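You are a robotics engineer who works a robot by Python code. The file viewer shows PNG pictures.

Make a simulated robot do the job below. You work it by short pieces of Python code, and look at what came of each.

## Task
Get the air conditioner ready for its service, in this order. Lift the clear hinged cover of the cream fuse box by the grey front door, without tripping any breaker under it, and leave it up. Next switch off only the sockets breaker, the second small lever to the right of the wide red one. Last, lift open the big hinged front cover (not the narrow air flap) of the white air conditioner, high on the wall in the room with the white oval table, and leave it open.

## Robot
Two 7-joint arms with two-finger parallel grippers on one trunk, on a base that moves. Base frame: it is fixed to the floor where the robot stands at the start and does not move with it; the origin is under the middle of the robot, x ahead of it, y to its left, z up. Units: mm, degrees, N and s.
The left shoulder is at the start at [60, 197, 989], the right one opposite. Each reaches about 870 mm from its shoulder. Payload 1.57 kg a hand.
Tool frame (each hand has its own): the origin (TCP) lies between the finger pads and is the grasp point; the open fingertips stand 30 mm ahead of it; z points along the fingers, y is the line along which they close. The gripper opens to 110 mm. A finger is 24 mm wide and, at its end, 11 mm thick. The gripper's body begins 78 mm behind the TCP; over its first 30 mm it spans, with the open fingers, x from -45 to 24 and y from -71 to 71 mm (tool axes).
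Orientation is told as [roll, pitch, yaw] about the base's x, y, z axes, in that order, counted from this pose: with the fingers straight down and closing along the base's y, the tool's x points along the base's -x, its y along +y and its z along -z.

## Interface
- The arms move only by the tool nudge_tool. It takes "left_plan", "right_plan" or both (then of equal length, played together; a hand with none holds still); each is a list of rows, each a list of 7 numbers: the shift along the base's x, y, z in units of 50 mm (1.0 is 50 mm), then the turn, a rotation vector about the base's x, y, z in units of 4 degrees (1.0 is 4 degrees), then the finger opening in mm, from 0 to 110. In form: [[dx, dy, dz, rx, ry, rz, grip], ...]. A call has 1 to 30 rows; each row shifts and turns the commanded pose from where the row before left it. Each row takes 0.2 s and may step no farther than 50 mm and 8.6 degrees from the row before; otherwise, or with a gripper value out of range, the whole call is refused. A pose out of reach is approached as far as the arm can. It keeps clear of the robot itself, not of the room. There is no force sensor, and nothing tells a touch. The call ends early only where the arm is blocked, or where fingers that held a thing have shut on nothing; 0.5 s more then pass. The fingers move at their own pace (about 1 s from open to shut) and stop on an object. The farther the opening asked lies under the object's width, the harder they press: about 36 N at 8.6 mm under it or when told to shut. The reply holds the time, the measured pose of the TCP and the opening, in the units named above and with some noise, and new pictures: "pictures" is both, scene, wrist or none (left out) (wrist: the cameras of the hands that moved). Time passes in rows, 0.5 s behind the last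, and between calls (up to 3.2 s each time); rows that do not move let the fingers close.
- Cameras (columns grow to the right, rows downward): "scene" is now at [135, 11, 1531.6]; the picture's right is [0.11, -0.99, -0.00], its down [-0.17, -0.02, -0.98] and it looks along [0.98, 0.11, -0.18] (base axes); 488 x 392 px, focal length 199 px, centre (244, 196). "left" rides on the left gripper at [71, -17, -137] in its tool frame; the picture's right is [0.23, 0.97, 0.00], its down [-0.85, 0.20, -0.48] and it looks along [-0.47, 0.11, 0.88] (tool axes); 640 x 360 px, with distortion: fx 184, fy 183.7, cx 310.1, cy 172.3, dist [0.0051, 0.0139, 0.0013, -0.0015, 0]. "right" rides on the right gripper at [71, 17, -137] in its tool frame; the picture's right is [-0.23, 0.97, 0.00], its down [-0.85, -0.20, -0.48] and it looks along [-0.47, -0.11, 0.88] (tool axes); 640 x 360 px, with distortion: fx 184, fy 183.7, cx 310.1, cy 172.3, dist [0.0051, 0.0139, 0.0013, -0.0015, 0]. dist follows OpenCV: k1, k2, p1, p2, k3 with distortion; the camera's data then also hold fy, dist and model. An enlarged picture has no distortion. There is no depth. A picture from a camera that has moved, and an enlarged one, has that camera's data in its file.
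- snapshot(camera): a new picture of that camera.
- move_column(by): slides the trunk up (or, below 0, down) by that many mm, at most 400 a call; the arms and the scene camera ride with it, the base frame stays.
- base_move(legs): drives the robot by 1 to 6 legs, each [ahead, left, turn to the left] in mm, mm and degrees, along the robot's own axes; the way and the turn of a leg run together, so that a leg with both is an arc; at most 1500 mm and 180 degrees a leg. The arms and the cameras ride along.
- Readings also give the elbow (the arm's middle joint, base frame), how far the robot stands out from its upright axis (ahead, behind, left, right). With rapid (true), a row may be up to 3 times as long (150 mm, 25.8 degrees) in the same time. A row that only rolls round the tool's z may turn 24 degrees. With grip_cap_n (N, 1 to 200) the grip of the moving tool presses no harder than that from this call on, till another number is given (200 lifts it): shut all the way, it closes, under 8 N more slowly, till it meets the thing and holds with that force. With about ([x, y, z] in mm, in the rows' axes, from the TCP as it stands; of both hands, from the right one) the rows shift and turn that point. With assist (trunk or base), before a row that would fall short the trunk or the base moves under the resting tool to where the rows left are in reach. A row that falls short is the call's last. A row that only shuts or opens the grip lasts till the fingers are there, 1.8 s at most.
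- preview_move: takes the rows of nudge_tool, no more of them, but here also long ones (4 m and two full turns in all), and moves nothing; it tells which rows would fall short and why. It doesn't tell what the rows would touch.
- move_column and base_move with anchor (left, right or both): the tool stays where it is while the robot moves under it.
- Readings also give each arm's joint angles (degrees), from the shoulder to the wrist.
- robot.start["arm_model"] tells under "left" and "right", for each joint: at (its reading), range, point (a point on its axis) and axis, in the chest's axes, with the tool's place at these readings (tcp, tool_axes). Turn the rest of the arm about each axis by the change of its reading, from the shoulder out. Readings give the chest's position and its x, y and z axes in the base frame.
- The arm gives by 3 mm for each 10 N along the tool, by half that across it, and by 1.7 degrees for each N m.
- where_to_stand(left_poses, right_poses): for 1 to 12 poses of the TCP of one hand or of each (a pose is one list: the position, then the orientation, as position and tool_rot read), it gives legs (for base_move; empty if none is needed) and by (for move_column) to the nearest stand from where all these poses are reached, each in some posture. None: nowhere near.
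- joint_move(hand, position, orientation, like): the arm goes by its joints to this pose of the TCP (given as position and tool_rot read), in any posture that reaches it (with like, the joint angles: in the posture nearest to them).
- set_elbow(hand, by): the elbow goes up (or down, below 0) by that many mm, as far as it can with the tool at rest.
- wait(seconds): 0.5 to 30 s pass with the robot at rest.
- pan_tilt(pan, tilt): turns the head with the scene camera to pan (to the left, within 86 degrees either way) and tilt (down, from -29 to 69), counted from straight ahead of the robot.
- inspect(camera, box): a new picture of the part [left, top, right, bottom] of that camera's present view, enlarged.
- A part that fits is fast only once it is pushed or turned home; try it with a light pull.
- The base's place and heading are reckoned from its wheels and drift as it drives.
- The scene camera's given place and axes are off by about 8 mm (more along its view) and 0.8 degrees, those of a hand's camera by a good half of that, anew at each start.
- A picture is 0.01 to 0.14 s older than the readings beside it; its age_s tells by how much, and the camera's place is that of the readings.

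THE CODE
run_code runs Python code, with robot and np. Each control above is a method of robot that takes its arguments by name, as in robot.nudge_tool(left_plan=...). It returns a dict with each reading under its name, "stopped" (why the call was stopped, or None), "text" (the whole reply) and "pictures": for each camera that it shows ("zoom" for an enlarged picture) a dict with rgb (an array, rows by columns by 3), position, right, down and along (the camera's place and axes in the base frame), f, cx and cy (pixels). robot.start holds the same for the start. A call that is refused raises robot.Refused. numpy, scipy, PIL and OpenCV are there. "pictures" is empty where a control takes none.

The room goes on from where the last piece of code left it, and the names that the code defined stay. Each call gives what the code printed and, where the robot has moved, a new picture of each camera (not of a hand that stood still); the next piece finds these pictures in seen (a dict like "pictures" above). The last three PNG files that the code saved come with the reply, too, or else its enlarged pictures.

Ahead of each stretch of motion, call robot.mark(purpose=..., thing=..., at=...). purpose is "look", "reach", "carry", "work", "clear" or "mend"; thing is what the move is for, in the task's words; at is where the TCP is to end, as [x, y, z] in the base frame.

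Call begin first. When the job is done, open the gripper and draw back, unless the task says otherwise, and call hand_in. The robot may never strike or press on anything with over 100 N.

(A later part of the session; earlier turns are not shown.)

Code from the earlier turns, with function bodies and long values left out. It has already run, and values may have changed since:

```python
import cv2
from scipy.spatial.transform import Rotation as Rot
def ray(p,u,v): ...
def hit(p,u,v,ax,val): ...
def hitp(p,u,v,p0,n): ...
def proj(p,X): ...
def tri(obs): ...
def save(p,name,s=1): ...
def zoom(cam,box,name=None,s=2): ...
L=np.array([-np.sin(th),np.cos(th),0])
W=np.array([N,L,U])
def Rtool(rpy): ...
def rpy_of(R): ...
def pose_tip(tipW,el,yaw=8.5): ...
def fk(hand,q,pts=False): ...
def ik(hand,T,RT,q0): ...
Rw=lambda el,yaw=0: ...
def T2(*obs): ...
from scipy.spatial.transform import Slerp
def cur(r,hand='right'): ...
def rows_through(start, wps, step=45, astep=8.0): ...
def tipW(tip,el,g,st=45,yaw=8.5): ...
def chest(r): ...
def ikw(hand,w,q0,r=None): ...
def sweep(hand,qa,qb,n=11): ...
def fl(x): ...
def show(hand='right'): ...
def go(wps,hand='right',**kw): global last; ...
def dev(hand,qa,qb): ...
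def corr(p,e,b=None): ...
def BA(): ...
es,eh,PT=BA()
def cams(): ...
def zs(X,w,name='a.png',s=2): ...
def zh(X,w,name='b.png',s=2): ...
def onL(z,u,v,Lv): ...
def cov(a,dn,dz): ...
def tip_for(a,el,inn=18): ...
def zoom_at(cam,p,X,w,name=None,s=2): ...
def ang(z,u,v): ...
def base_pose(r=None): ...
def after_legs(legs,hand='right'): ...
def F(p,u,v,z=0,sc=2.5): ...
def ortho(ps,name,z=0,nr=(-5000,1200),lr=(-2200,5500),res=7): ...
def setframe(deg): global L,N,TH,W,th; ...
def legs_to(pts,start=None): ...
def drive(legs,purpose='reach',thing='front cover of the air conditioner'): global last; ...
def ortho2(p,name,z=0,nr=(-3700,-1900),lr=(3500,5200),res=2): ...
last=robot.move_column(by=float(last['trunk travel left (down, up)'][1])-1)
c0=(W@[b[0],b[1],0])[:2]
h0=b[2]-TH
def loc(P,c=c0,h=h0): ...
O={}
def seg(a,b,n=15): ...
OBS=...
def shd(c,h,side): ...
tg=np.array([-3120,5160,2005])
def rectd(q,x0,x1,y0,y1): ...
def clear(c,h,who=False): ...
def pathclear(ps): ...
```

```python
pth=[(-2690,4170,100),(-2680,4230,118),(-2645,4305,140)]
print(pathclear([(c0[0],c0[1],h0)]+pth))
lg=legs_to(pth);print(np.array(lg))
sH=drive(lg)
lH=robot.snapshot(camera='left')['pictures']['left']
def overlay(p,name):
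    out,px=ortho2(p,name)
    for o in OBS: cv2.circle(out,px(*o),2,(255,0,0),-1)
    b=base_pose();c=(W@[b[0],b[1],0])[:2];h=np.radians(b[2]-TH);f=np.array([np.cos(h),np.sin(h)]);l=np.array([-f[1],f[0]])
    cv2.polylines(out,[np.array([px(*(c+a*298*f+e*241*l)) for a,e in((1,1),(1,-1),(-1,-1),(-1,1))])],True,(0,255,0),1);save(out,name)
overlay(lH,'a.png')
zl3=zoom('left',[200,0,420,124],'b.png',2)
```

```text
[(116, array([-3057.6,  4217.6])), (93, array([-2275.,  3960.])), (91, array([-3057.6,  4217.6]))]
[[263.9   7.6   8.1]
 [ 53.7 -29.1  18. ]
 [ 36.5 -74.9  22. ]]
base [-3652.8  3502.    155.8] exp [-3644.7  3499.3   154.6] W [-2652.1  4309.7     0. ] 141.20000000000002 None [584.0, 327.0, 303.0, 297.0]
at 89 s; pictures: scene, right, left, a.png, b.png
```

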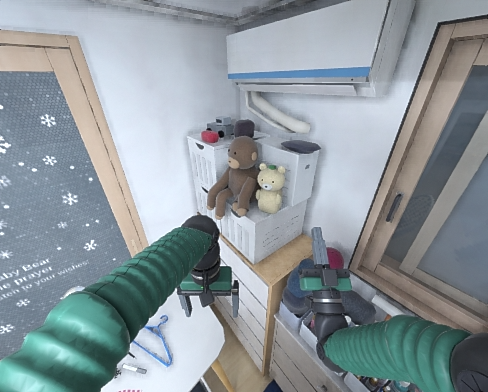

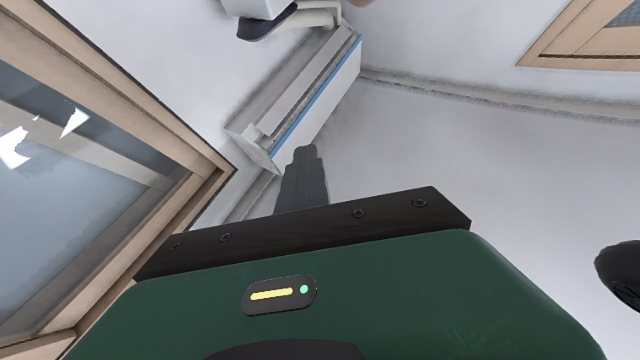

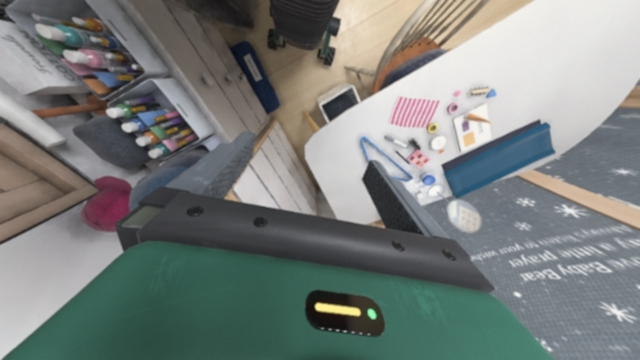

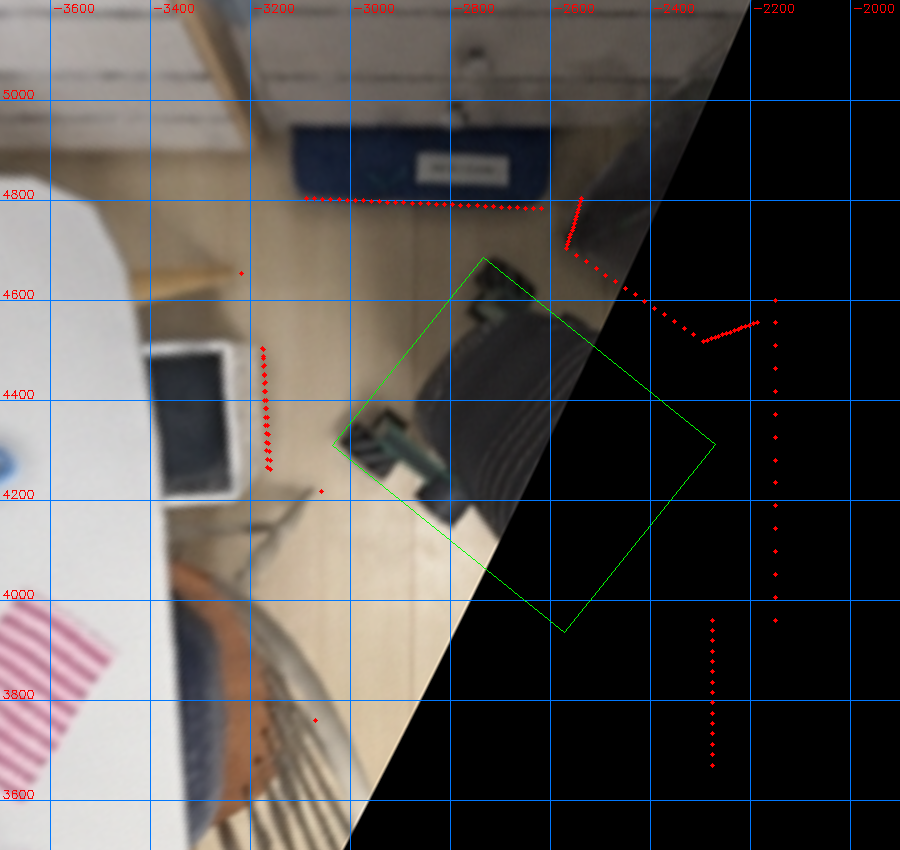

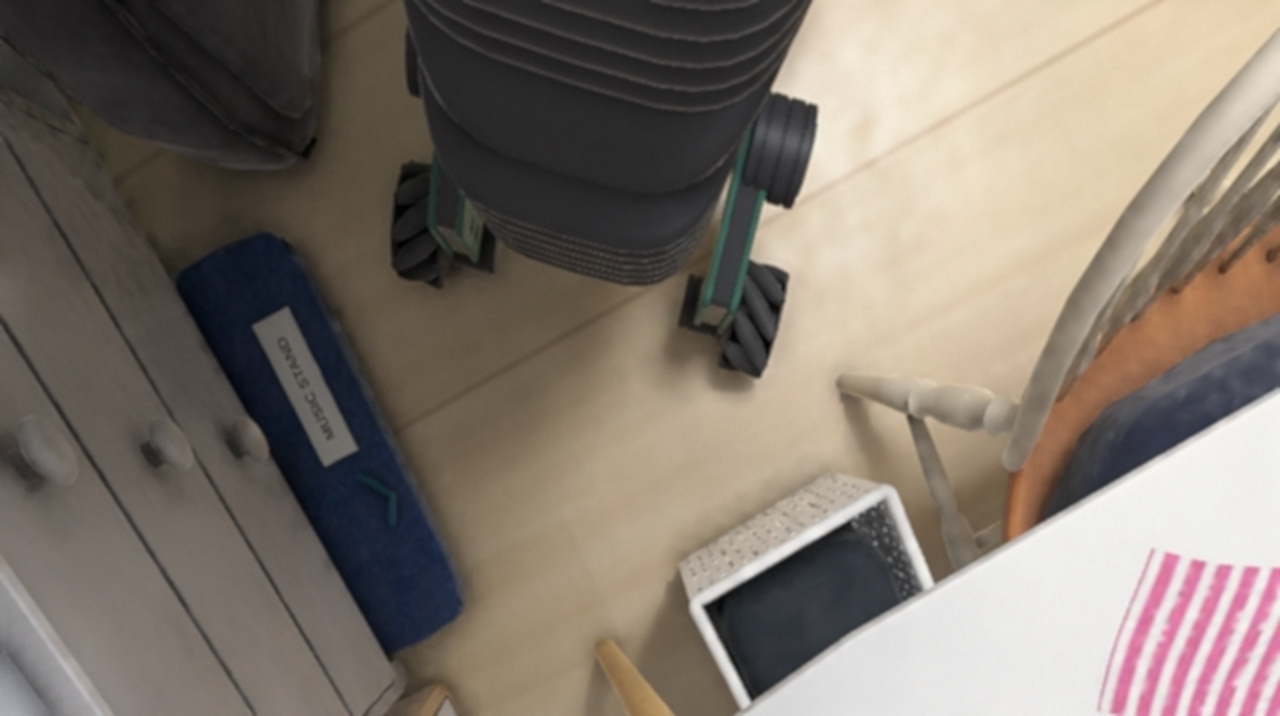

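```python
for n,a in dict(chair2=(838,383,10),g0=(311,152,40),bagr=(280,237,0),bagl=(462,590,0),bask0=(680,565,0),bask1=(829,471,0),tleg=(603,640,0)).items(): print(n,F(zl3,*a,2)-O[n])
b=base_pose();c1=(W@[b[0],b[1],0])[:2];h1=b[2]-TH
print(loc(F(zl3,759,378,60,2),c1,h1))
fin=(-2760,4425,158)
print(pathclear([(c1[0],c1[1],h1),fin]),[clear(np.array(fin[:2])+d,158,True) for d in [(10,0),(-10,0),(0,10),(0,-10)]])
def Rac(el,az,roll=0): return Rtool([0,-90-el,TH+90+az])@Rot.from_euler('z',roll,degrees=True).as_matrix()
def wp(tip,el,az,g=0,st=45,roll=0):
    R=Rac(el,az,roll);return (W.T@np.array(tip,float)-30*R[:,2],R,g,st)
A=Rot.from_euler('z',fin[2]+TH,degrees=True).as_matrix().T
fake={'chest position':W.T@[fin[0],fin[1],1492],'chest axes':A}
q=last['right_joint angles']
for tip,el,az in [([-3120,5160,2000],30,0),([-3120,5160,2000],45,0),([-3120,5160,2000],60,20),([-3120,5160,2000],20,10),([-3120,5030,2060],45,10),([-3120,4990,2150],50,20),([-3120,4980,2200],55,30)]:
    q,e=ikw('right',wp(tip,el,az),q,fake);print(tip,el,az,q,round(e,1))
zH=zs([-3090,5170,2010],50);zH2=zh([-3090,5170,2010],70)
```

```text
chair2 [-16.9   8.2]
g0 [-9.7  5.3]
bagr [-4.  14.8]
bagl [5.5 0.7]
bask0 [-14.4   6.9]
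bask1 [-2.6  8.1]
tleg [-14.9  -0.4]
[296.7 222.5]
[(36, array([-3162.2,  4313.5]))] [(36, array([-2371.1,  4570.2])), (26, array([-3162.2,  4313.5])), (27, array([-2940.8,  4796.7])), (35, array([-3161.1,  4296.2]))]
[-3120, 5160, 2000] 30 0 [ 29.7  34.6  33.6  40.5  46.6 -55.7 -93.1] 0.1
[-3120, 5160, 2000] 45 0 [ 32.2  36.8  27.8  46.9  26.3 -59.7 -71.4] 0.0
[-3120, 5160, 2000] 60 20 [ 40.7  38.4  25.5  52.2  -0.4 -61.4 -31.4] 0.0
[-3120, 5160, 2000] 20 10 [  41.2   29.2   49.7   44.8   59.5  -48.8 -104.2] 0.0
[-3120, 5030, 2060] 45 10 [ 44.6  17.3  48.7  69.   30.4 -61.6 -73.6] 0.0
[-3120, 4990, 2150] 50 20 [ 42.9  17.1  50.9  54.4  28.1 -45.7 -73.8] 0.0
[-3120, 4980, 2200] 55 30 [ 38.9  22.7  52.3  38.6  18.1 -31.8 -66.4] 0.0
at 89 s; pictures: a.png, b.png
```

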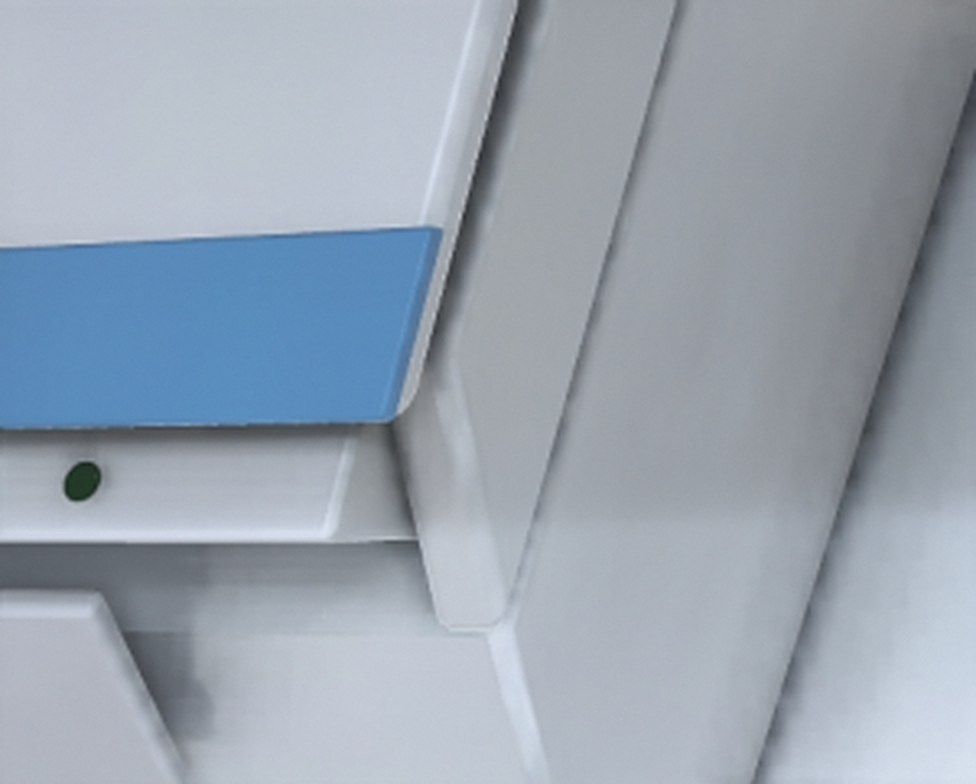

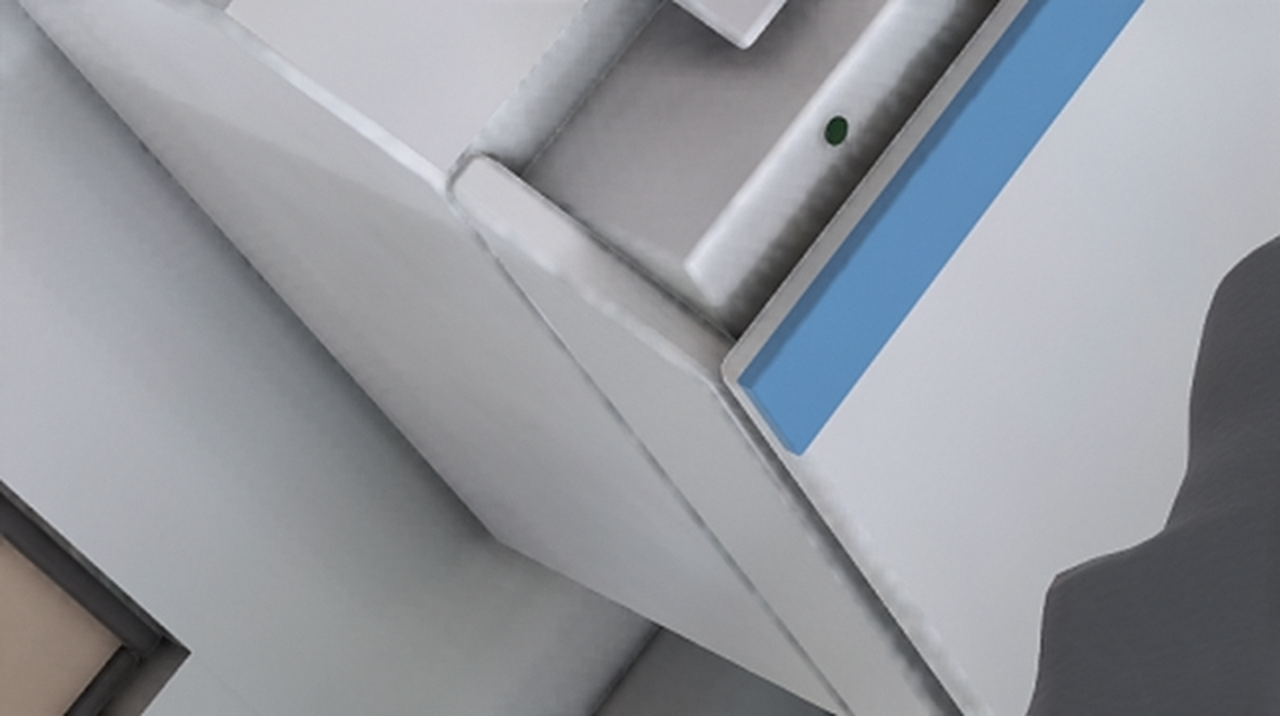

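```python
lg=legs_to([(-2763,4428,158)]);print(np.array(lg))
drive(lg)
lI=robot.snapshot(camera='left')['pictures']['left'];overlay(lI,'c.png')
last=robot.pan_tilt(pan=-45,tilt=5)
zI=zs([-3100,5180,2080],120);zI2=zh([-3100,5180,2060],130)
```

```text
[[156.1 -46.1  16.8]]
base [-3792.5  3592.9   172.7] exp [-3790.   3588.6   172.6] W [-2764.4  4432.9     0. ] 158.1 None [586.0, 331.0, 308.0, 306.0]
at 93 s; pictures: scene, right, left, c.png, a.png, b.png
```

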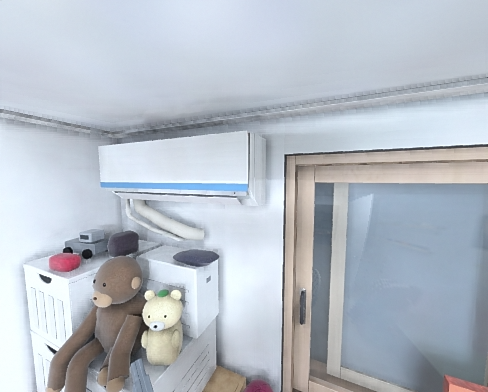

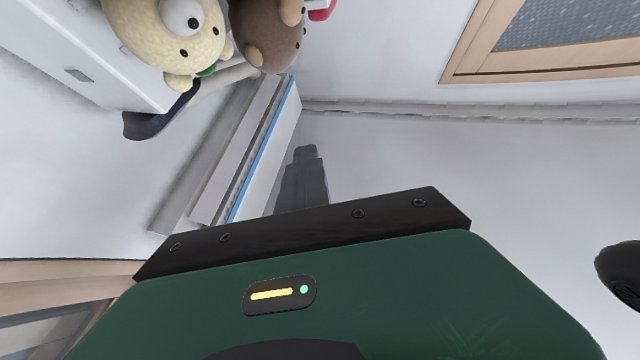

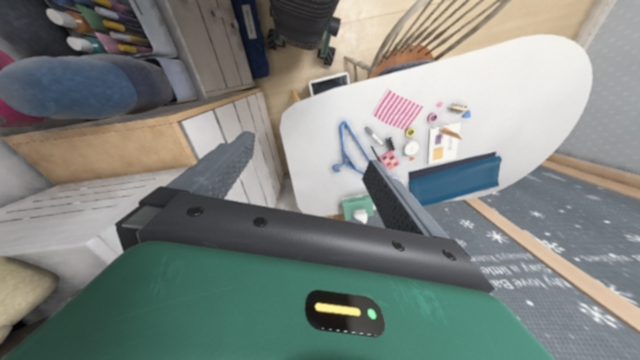

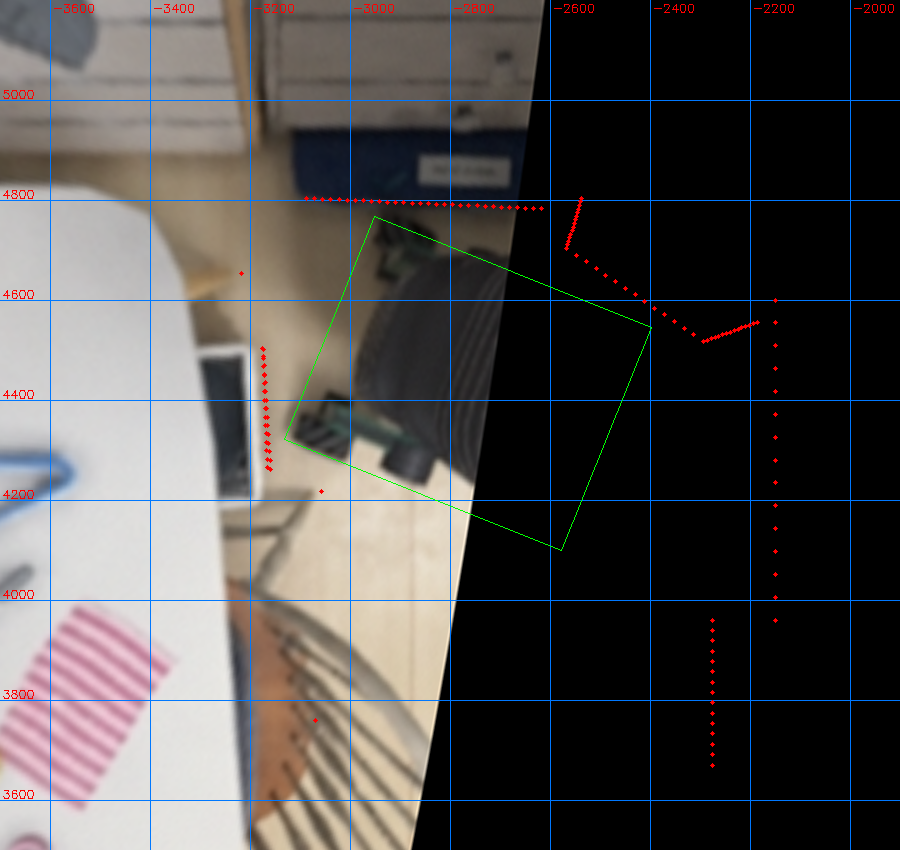

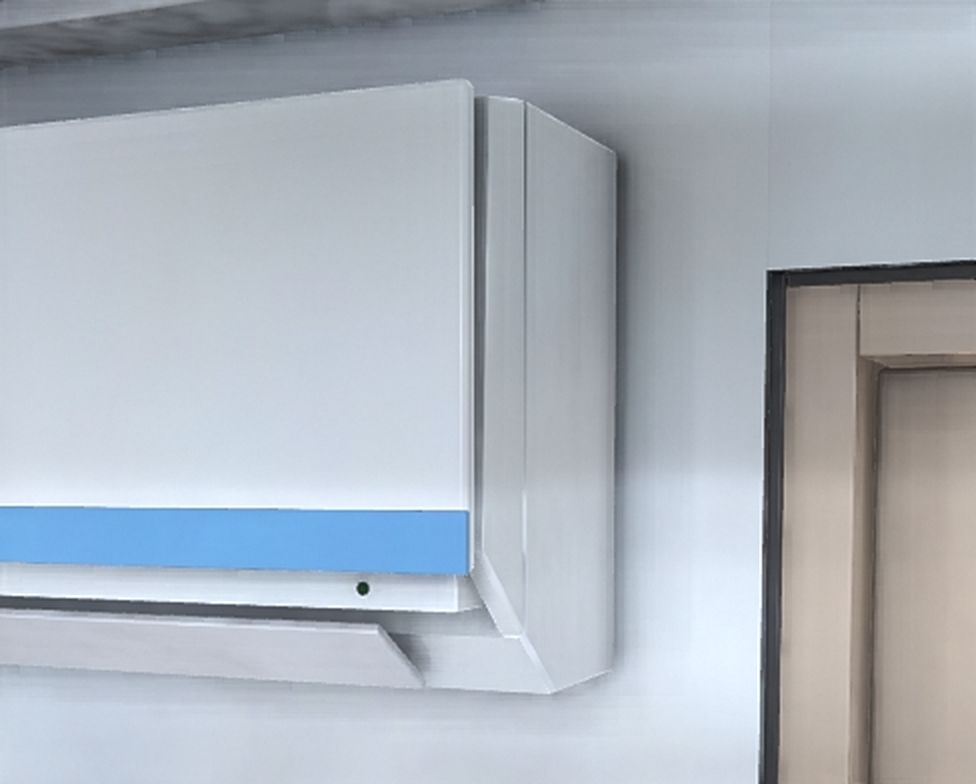

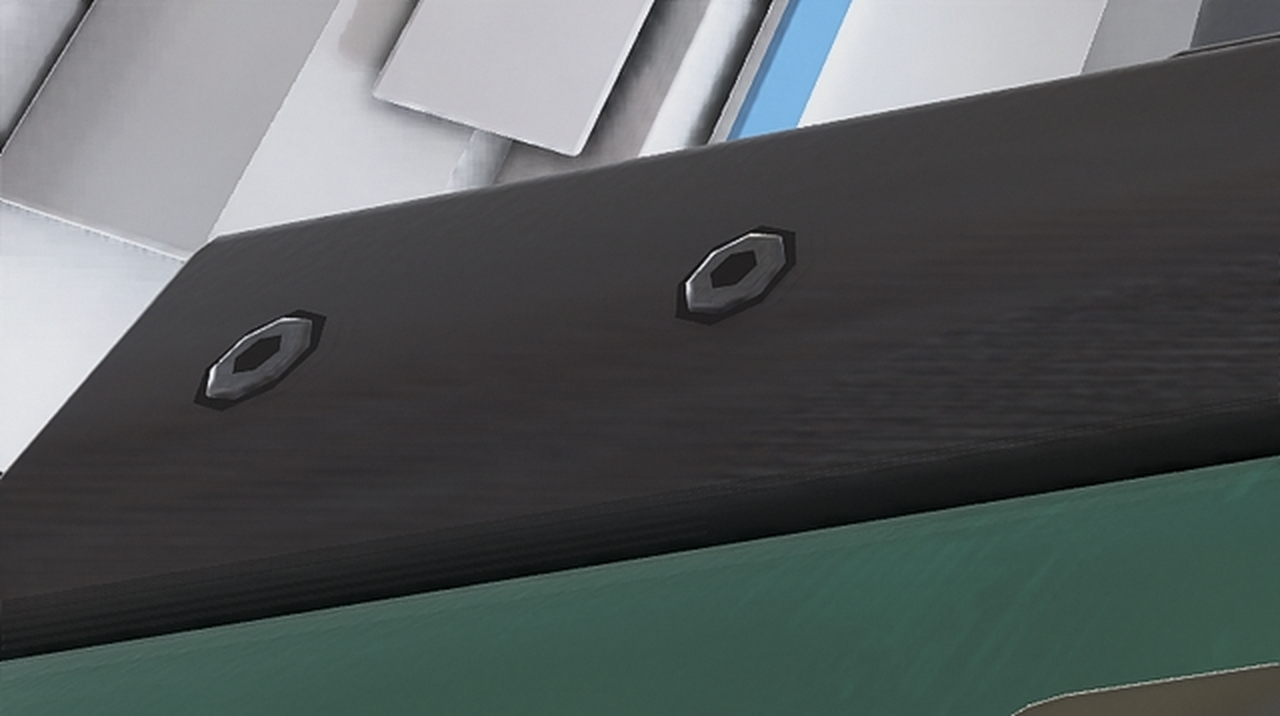

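```python
zI3=zs([-3110,5175,2000],50);zI4=corr(zoom('right',[200,185,270,225],'b.png',2),eh)
print('flap_t',*T2((zI,378,625),(zI2,578,156)))
print('flap_b',*T2((zI,424,686),(zI2,373,95)))
print('back_b',*T2((zI,612,670),(zI2,0,200)))
print(W@zI2['position'],W@zI['position'])
sI=corr(robot.snapshot(camera='scene')['pictures']['scene'],es)
a1,a2=hit(zI,0,127/2,2,2207),hit(zI,460/2,79/2,2,2207);print('ac dir',np.degrees(np.arctan2(*(a2-a1)[[1,0]])))
a1,a2=hit(zI2,770/2,0,2,2009),hit(zI2,707/2,145/2,2,2009);print('ac dir',np.degrees(np.arctan2(*(a2-a1)[[1,0]])))
zI5=corr(zoom('right',[240,60,340,116],'c.png',2),eh)
```

```text
flap_t [-3152.3  5173.3  1982.1] [0.9, 0.9]
flap_b [-3152.2  5221.7  1949.2] [0.7, 0.7]
back_b [-3096.   5328.2  1947.4] [1.4, 1.4]
[-3139.   4756.9  1499. ] [-2841.8  4543.5  2050.8]
ac dir 15.168713785318127
ac dir 13.09895218326898
at 93 s; pictures: a.png, b.png, c.png
```

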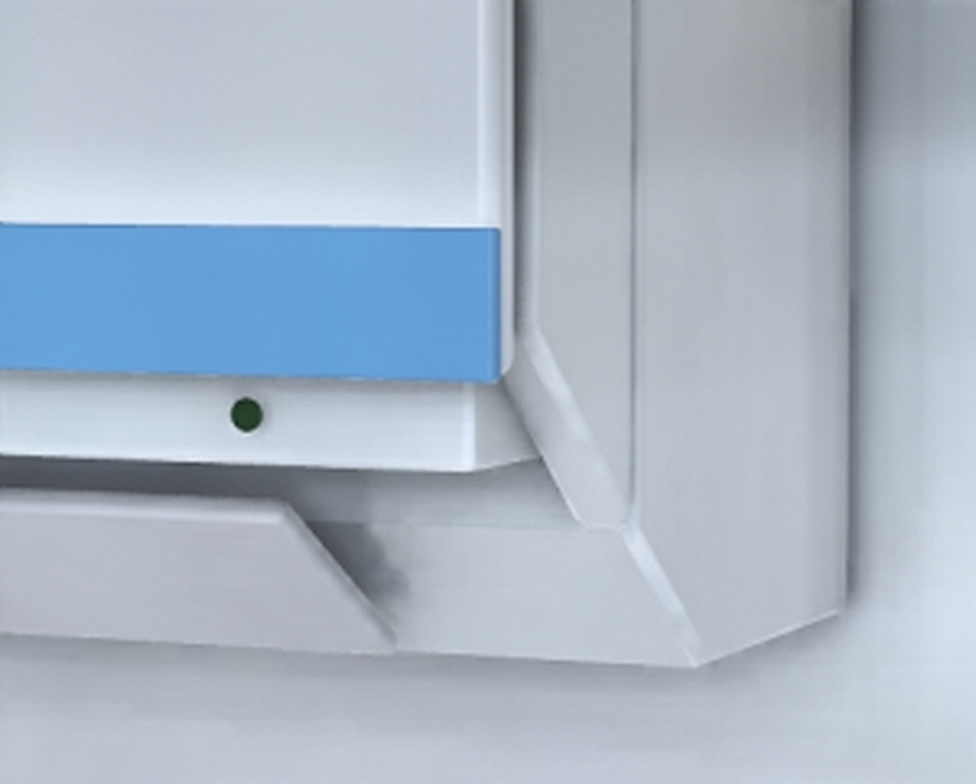

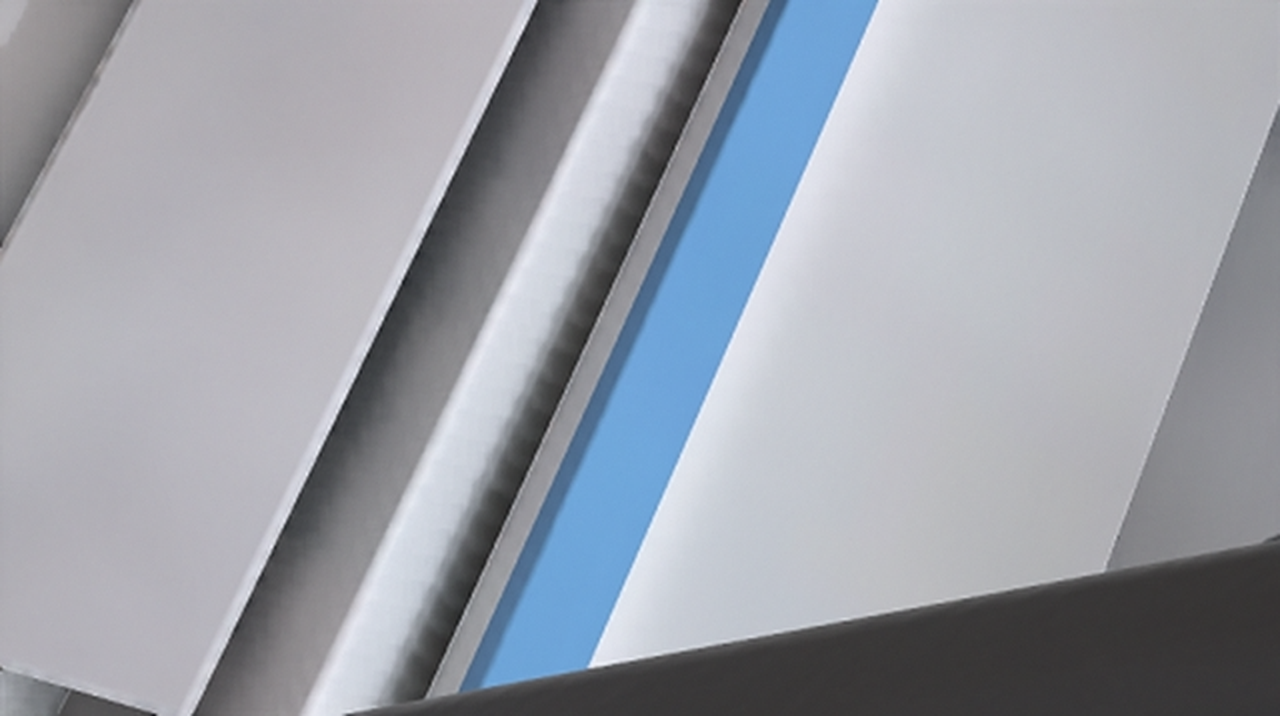

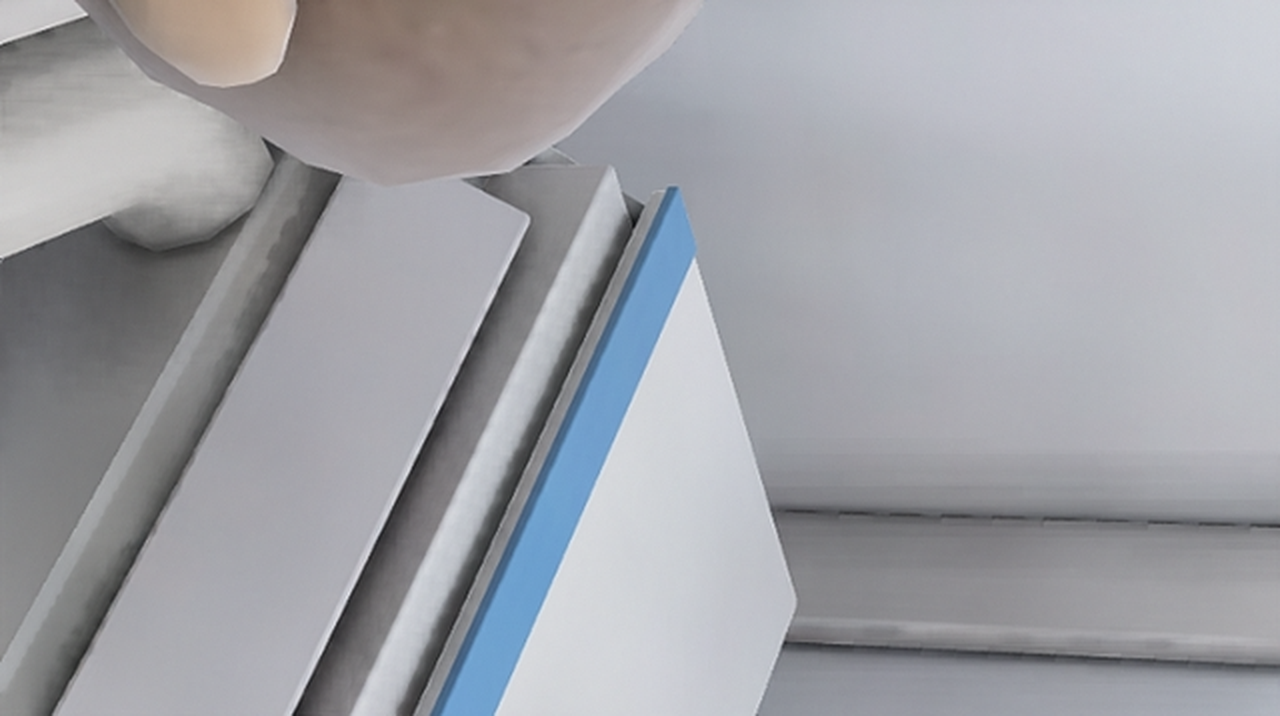

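```python
a1,a2=hit(zI5,679/2,187/2,2,2008),hit(zI4,473/2,690/2,2,2008);print('ac dir',np.degrees(np.arctan2(*(a2-a1)[[1,0]])),W@a1,W@a2)
zI6=zs([-3870,5150,2010],50)
def prof(*obs):
    A=[];bb=[]
    for p,u,v in obs:
        o,d=ray(p,u/2,v/2);o=(W@o)[1:];d=(W@d)[1:];n=np.array([-d[1],d[0]]);n/=np.linalg.norm(n);A.append(n);bb.append(n@o)
    return np.linalg.lstsq(np.array(A),np.array(bb),rcond=None)[0]
print('blue front bottom',prof((zI3,400,379),(zI4,473,690)))
print('blue top',prof((zI3,400,227),(zI4,589,667)))
print('strip bottom',prof((zI3,400,469),(zI4,304,714)))
print('flap top',prof((zI3,250,501),(zI4,193,714)))
print('cover top',prof((zI,440,82),(zI4,1104,574)))
zb_=prof((zI3,400,379),(zI4,473,690))[1]
print('cover back',W@hit(zI4,425/2,698/2,2,zb_),W@hit(zI4,458/2,693/2,2,zb_))
Lf=prof((zI3,400,379),(zI4,473,690))[0]
print('right end',W@hitp(zI3,493/2,300/2,L*Lf,L))
```

```text
ac dir 14.47617829206834 [-3872.1  5145.   2008. ] [-3170.8  5143.5  2008. ]
blue front bottom [5142.8 2007.1]
blue top [5141.6 2032.9]
strip bottom [5158.8 1990.1]
flap top [5172.3 1981.9]
cover top [5144.4 2202.4]
cover back [-3167.5  5151.1  2007.1] [-3169.7  5145.3  2007.1]
right end [-3096.8  5142.8  2020.8]
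at 93 s; pictures: a.png
```

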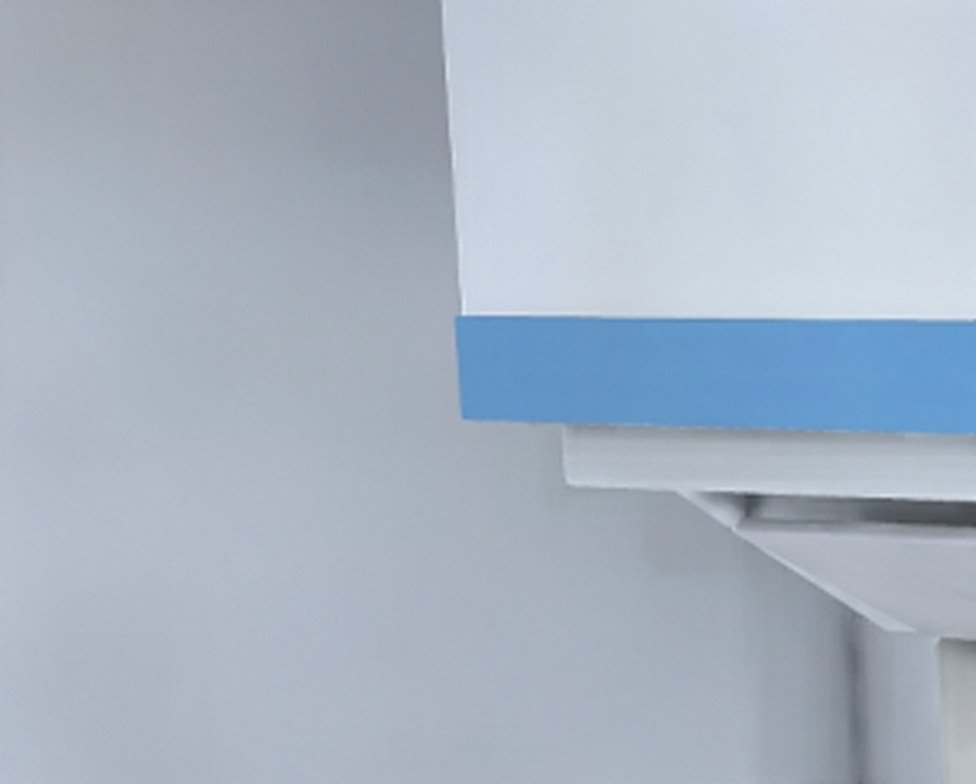

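```python
G=60
for roll in (90,-90):
    R=Rac(25,0,roll);print(roll,'x',W@R[:,0],'y',W@R[:,1])
def wE(E,el,az=0,st=45,roll=90,g=G):
    R=Rac(el,az,roll);up=R[:,1]*np.sign(R[2,1])
    return (W.T@np.array(E,float)-30*R[:,2]+up*g/2,R,g,st)
qa=np.array(last['right_joint angles']);print(qa)
for roll in (90,-90):
    print(roll,ikw('right',wE([-3128,5120,1985],25,roll=roll),[30,30,34,52,47,-55,-3]))
```

```text
90 x [-1.  0. -0.] y [-0.  -0.4  0.9]
-90 x [ 1. -0. -0.] y [-0.   0.4 -0.9]
[  17.1   21.2   22.5  138.7   -0.7 -101.6   -9.1]
90 (array([ 26.4,  27.8,  36.8,  45.3,  54.4, -62.7, -11.7]), np.float64(0.00419100741791104))
-90 (array([ -23.1,   27.9,  -58.3,   57.1,   89.8,  -40.3, -171. ]), np.float64(22.17102812773557))
at 93 s; pictures: none, as the robot has not moved
```

```python
w=wE([-3128,5120,1985],25);qb,e=ikw('right',w,[24,28,32,48,52,-62,-10]);print(qb,e,dev('right',qa,qb));sweep('right',qa,qb)
print(robot.preview_move(right_plan=rows_through(cur(last),[w]))['text'])
q=qa;p,R=cur(last);sl=Slerp([0,1],Rot.from_matrix([R,w[1]]))
for t in np.linspace(0,1,9):
    q,e=ikw('right',(p+(w[0]-p)*t,sl(t).as_matrix()),q);print(q,round(e,1))
```

```text
[ 25.   27.3  33.6  45.2  56.1 -62.  -11.2] 0.001054305379685476 (np.float64(70.59527721170947), np.float64(-3128.0556412303094))
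0.0 tip [-3227.8  4812.5  1647.2] wrist [-3015.9  4725.2  1498.9] elbow [-2864.6  4715.9  1771. ]
0.1 tip [-3244.7  4852.5  1686.3] wrist [-3055.8  4741.1  1523.7] elbow [-2865.9  4718.8  1769.5]
0.2 tip [-3253.6  4891.5  1727.5] wrist [-3091.1  4756.8  1554.4] elbow [-2867.2  4721.8  1768.1]
0.3 tip [-3254.9  4928.7  1769.1] wrist [-3120.7  4772.2  1590.2] elbow [-2868.5  4724.7  1766.6]
0.4 tip [-3249.5  4963.7  1809.8] wrist [-3144.   4787.2  1630.2] elbow [-2869.6  4727.7  1765.1]
0.5 tip [-3238.2  4995.9  1848.7] wrist [-3160.3  4801.7  1673.4] elbow [-2870.7  4730.8  1763.5]
0.6 tip [-3222.3  5025.1  1885.3] wrist [-3169.1  4815.4  1718.7] elbow [-2871.7  4733.8  1762. ]
0.7 tip [-3202.7  5051.   1919.5] wrist [-3170.3  4828.3  1764.9] elbow [-2872.5  4737.   1760.4]
0.8 tip [-3180.2  5073.4  1951.7] wrist [-3163.7  4840.1  1810.8] elbow [-2873.4  4740.1  1758.8]
0.9 tip [-3155.4  5092.2  1982.4] wrist [-3149.5  4850.8  1855.2] elbow [-2874.1  4743.2  1757.2]
1.0 tip [-3128.1  5107.4  2012.2] wrist [-3128.   4860.   1896.8] elbow [-2874.7  4746.4  1755.6]
every row is in reach
[  17.2   21.6   22.4  138.1   -0.9 -101.3   -9. ] 0.0
[ 20.2  17.3  23.6 134.4   4.4 -98.5  -0.5] 0.0
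[ 22.5  13.6  24.5 129.4  10.5 -94.1   6.8] 0.0
[ 24.3  10.8  25.1 122.8  17.1 -88.4  12.3] 0.0
[ 25.7   9.3  25.4 114.5  24.1 -81.9  15.4] 0.0
[ 26.7   9.3  25.8 104.   31.8 -75.3  15.6] 0.0
[ 27.3  11.4  26.4  90.7  40.3 -69.2  12.3] 0.0
[ 27.1  16.4  27.7  73.1  49.4 -64.5   4.5] 0.0
[ 23.6  27.   30.6  45.3  57.7 -61.4 -10.7] 0.0
at 93 s; pictures: scene
```

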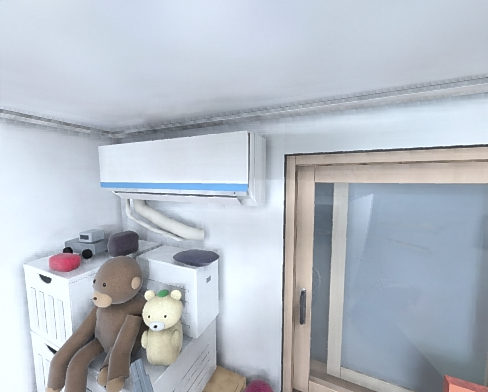

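```python
c,A=chest(last);wps=[]
for t in np.linspace(0,1,15)[1:-1]:
    T,R=fk('right',qa*(1-t)+qb*t);wps.append((c+A.T@T,Rot.from_matrix(A.T@R).as_matrix(),G,49))
wps.append(w)
def rows_through(start,wps,step=45,astep=8.5):
    p,R=start;rows=[]
    for w_ in wps:
        p2,R2,g=w_[:3];st=w_[3] if len(w_)>3 else step
        rv=np.degrees(Rot.from_matrix(R2@R.T).as_rotvec());d=np.array(p2)-p
        n=max(1,int(np.ceil(max(np.linalg.norm(d)/st,np.linalg.norm(rv)/astep))))
        rows+=[[float(x) for x in list(d/n/50)+list(rv/n/4)+[g]]]*n
        p,R=np.array(p2),R2
    return rows
rr=rows_through(cur(last),wps);print(len(rr),robot.preview_move(right_plan=rr)['text'])
robot.mark(purpose='reach',thing='front cover of the air conditioner',at=fl(w[0]))
go(wps)
def getE():
    p,R=cur(last);return W@(p+R@[0,-last['right_width']/2,30])
print('E',getE())
za=zs([-3125,5140,2000],50);zb=zh([-3125,5140,2000],150)
p,R=cur(last);g=last['right_width']/2
for dx in(12,-12):
  for dy in (-g,g): X=p+R@[dx,dy,30];print(dx,dy,W@X,2*proj(zb,X),2*proj(za,X))
```

```text
14 every row is in reach
tcp [-4304.5  4126.6  1998.3] tipW [-3125.4  5105.6  2010.9] dir [-0. 91. 42.] w 59.7 [26.0, 25.4, 33.6, 48.4, 56.6, -62.4, -10.1] stopped None
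14 rows; err [ 3.  -1.  -1.2]
E [-3125.2  5118.2  1983.9]
12 -29.85 [-3137.2  5118.2  1983.8] [541.2 356.6] [384.6 503.9]
12 29.85 [-3137.6  5093.   2037.9] [1059.3  239.2] [308.  181.9]
-12 -29.85 [-3113.2  5118.2  1983.9] [602.8 538.6] [514.5 508.7]
-12 29.85 [-3113.6  5093.   2038.1] [1092.3  434.8] [442.7 181.8]
at 97 s; pictures: scene, right, a.png, b.png
```

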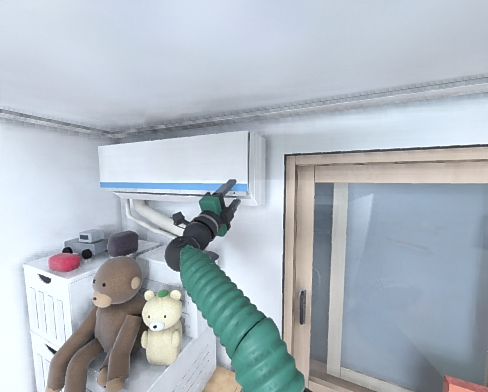

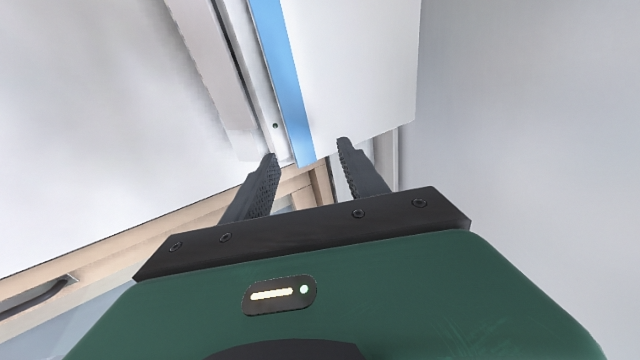

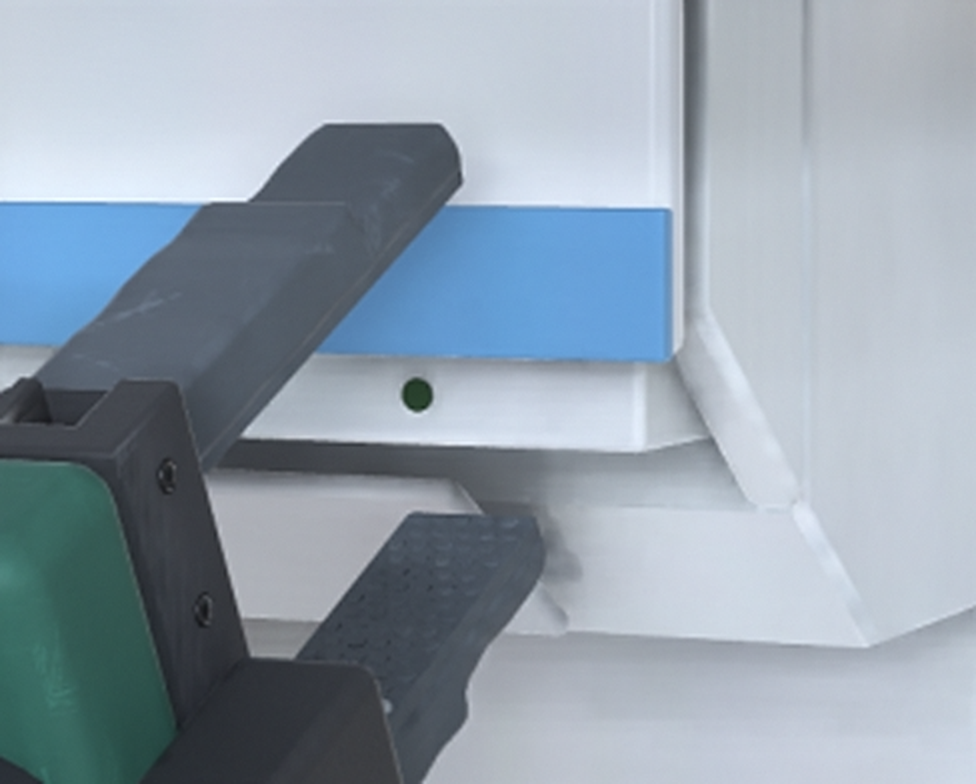

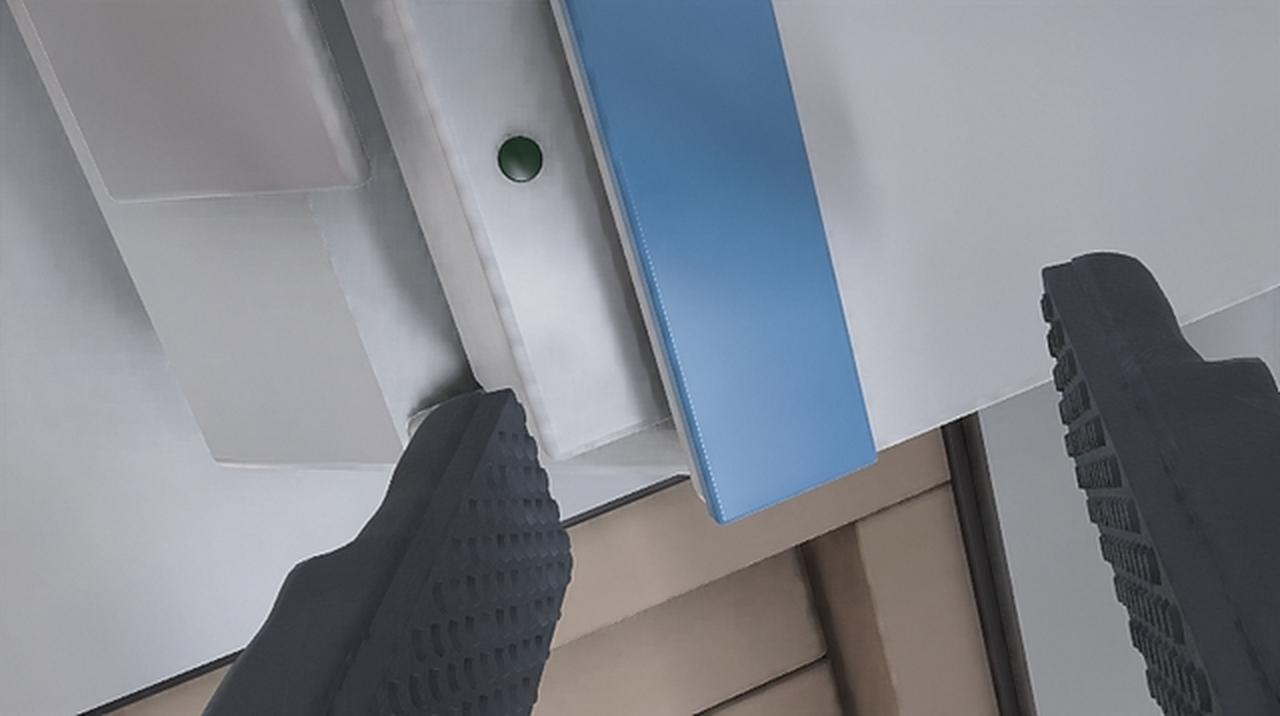

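```python
print('E left',*T2((za,411,514),(zb,511,389)))
print('E right',*T2((za,528,516),(zb,570,540)))
print('upper right',*T2((za,462,182),(zb,1070,445)))
print('br',*T2((za,664,360),(zb,723,523)))
print('blue_t',*T2((za,664,209),(zb,877,459)))
print('back corner',*T2((za,682,350),(zb,697,497)))
print('led',*T2((za,417,395),(zb,520,158)))
print('strip_b',*T2((za,644,450),(zb,553,459)))
print('flap_t',*T2((za,457,481),(zb,368,183)))
print(prof((za,600,358),(zb,650,270)))
```

```text
E left [-3133.9  5122.   1980.9] [1.0, 1.0]
E right [-3112.8  5122.9  1981.6] [0.7, 0.7]
upper right [-3111.7  5096.8  2037.5] [0.5, 0.5]
br [-3097.1  5143.8  2006.4] [0.9, 0.9]
blue_t [-3097.1  5144.2  2031.8] [0.9, 0.9]
back corner [-3097.9  5154.1  2006.9] [1.5, 1.5]
led [-3151.5  5159.7  1997.7] [1.1, 1.1]
strip_b [-3108.6  5161.8  1989.2] [1.0, 1.0]
flap_t [-3151.7  5176.3  1980. ] [1.9, 1.9]
[5149.1 2006.9]
at 97 s; pictures: none, as the robot has not moved
```

```python
E0=np.array([-3125.2,5118.2,1983.9])
cmd=wE(E0,25)
def goc(wps,**kw):
    global last,cmd
    rows=rows_through(cmd[:2],wps);last=robot.nudge_tool(right_plan=rows,**kw);cmd=wps[-1]
    show();p,R=cur(last)
    print(len(rows),'rows; E',getE(),'errW',W@(p-cmd[0]),'rot err',np.degrees(W@Rot.from_matrix(R@cmd[1].T).as_rotvec()))
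wps=[wE(E0+[-3,27,15.5],25,st=12),wE(E0+[-3,33.5,21],25,st=5)]
robot.mark(purpose='reach',thing='front cover of the air conditioner',at=fl(wps[-1][0]))
goc(wps)
za=zs([-3125,5150,2005],40);zb=zh([-3125,5150,2005],100)
```

```text
tcp [-4316.9  4156.6  2019. ] tipW [-3129.8  5137.7  2031.6] dir [-0. 91. 42.] w 59.7 [9.6, 39.9, -10.8, 14.8, 95.2, -47.9, -26.3] stopped None
5 rows; E [-3129.7  5150.3  2004.6] errW [-1.6 -1.3 -0.4] rot err [-0.1 -0.3 -0. ]
at 100 s; pictures: scene, right, a.png, b.png
```

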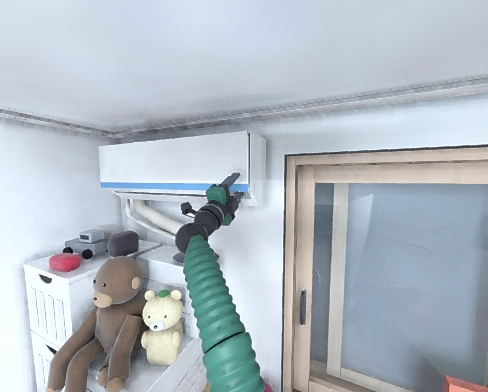

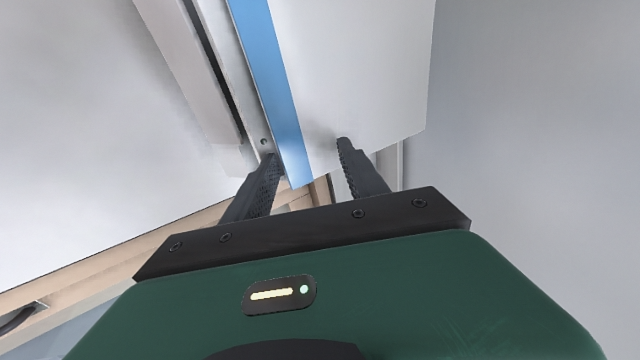

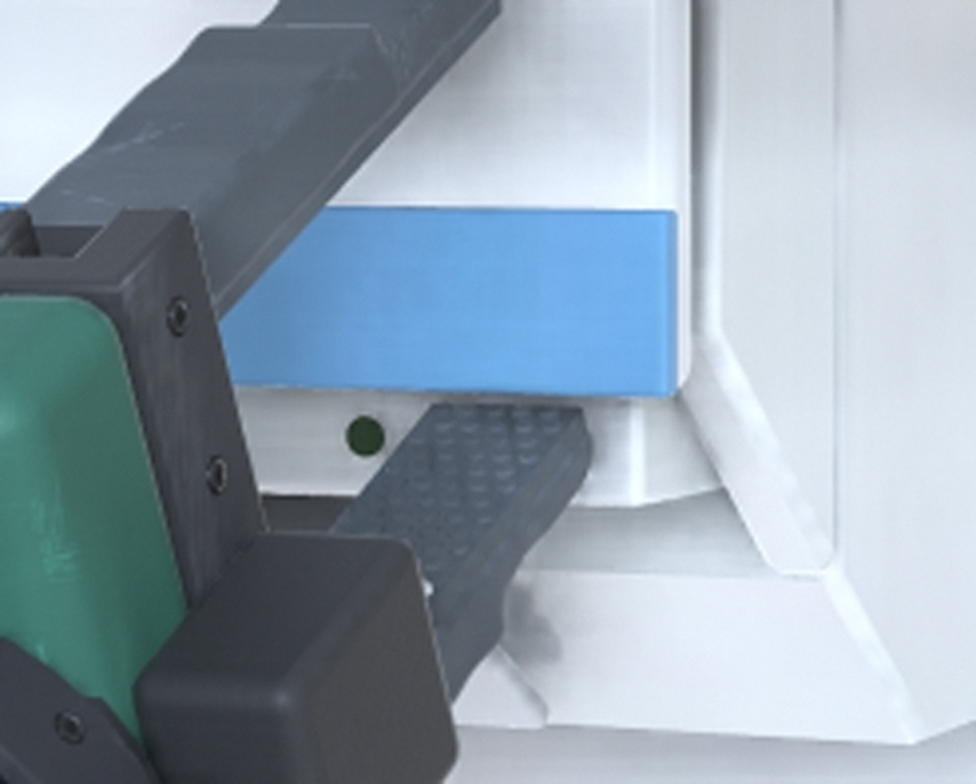

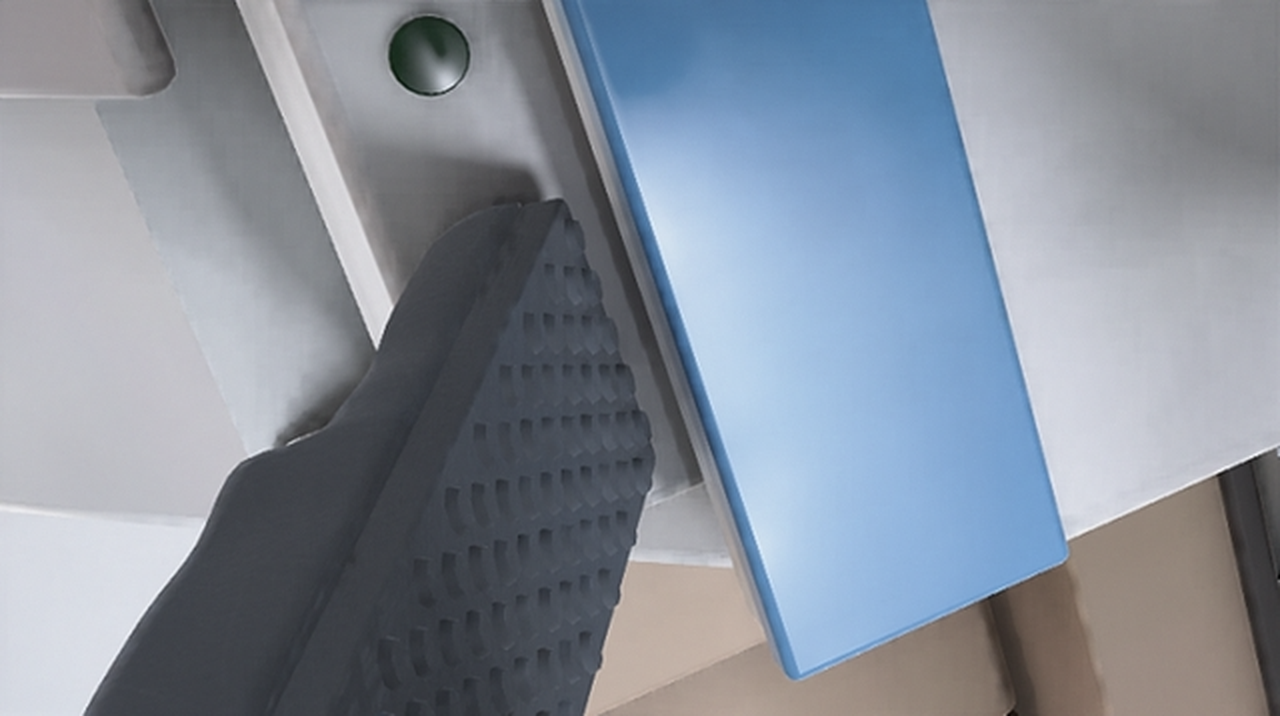

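```python
print('E left',*T2((za,431,405),(zb,561,199)))
print('E right',*T2((za,580,408),(zb,654,440)))
print('br',*T2((za,669,397),(zb,797,680)))
print('blue_t',*T2((za,669,211),(zb,1068,558)))
print('back corner',*T2((za,690,384),(zb,756,635)))
print('led',*T2((za,366,436),(zb,429,55)))
print(last['chest position'],last['trunk travel left (down, up)'])
for el in (27,29,31): print(el,ikw('right',wE([-3125,5153,2013],el),last['right_joint angles'][:3]+[30]+last['right_joint angles'][4:]))
```

```text
E left [-3138.4  5154.2  2003.9] [0.1, 0.1]
E right [-3115.6  5155.7  2004.4] [0.3, 0.3]
br [-3096.5  5143.1  2007.3] [0.3, 0.3]
blue_t [-3096.6  5143.3  2032.8] [0.2, 0.2]
back corner [-3097.   5152.2  2007.6] [0.6, 0.6]
led [-3151.1  5158.9  1998.7] [0.1, 0.1]
[-3793.4, 3592.8, 1494.0] [-989.0, 1.0]
27 (array([  9.1,  37.6, -13.3,  20.2,  91.9, -46.2, -20.4]), np.float64(0.003413640065917787))
29 (array([  7.3,  34.4, -16.3,  28.5,  85.9, -45.3, -11.6]), np.float64(0.012074563488842381))
31 (array([  6.3,  32.8, -18. ,  33.4,  80.6, -45.1,  -5. ]), np.float64(0.01640580498900961))
at 100 s; pictures: none, as the robot has not moved
```

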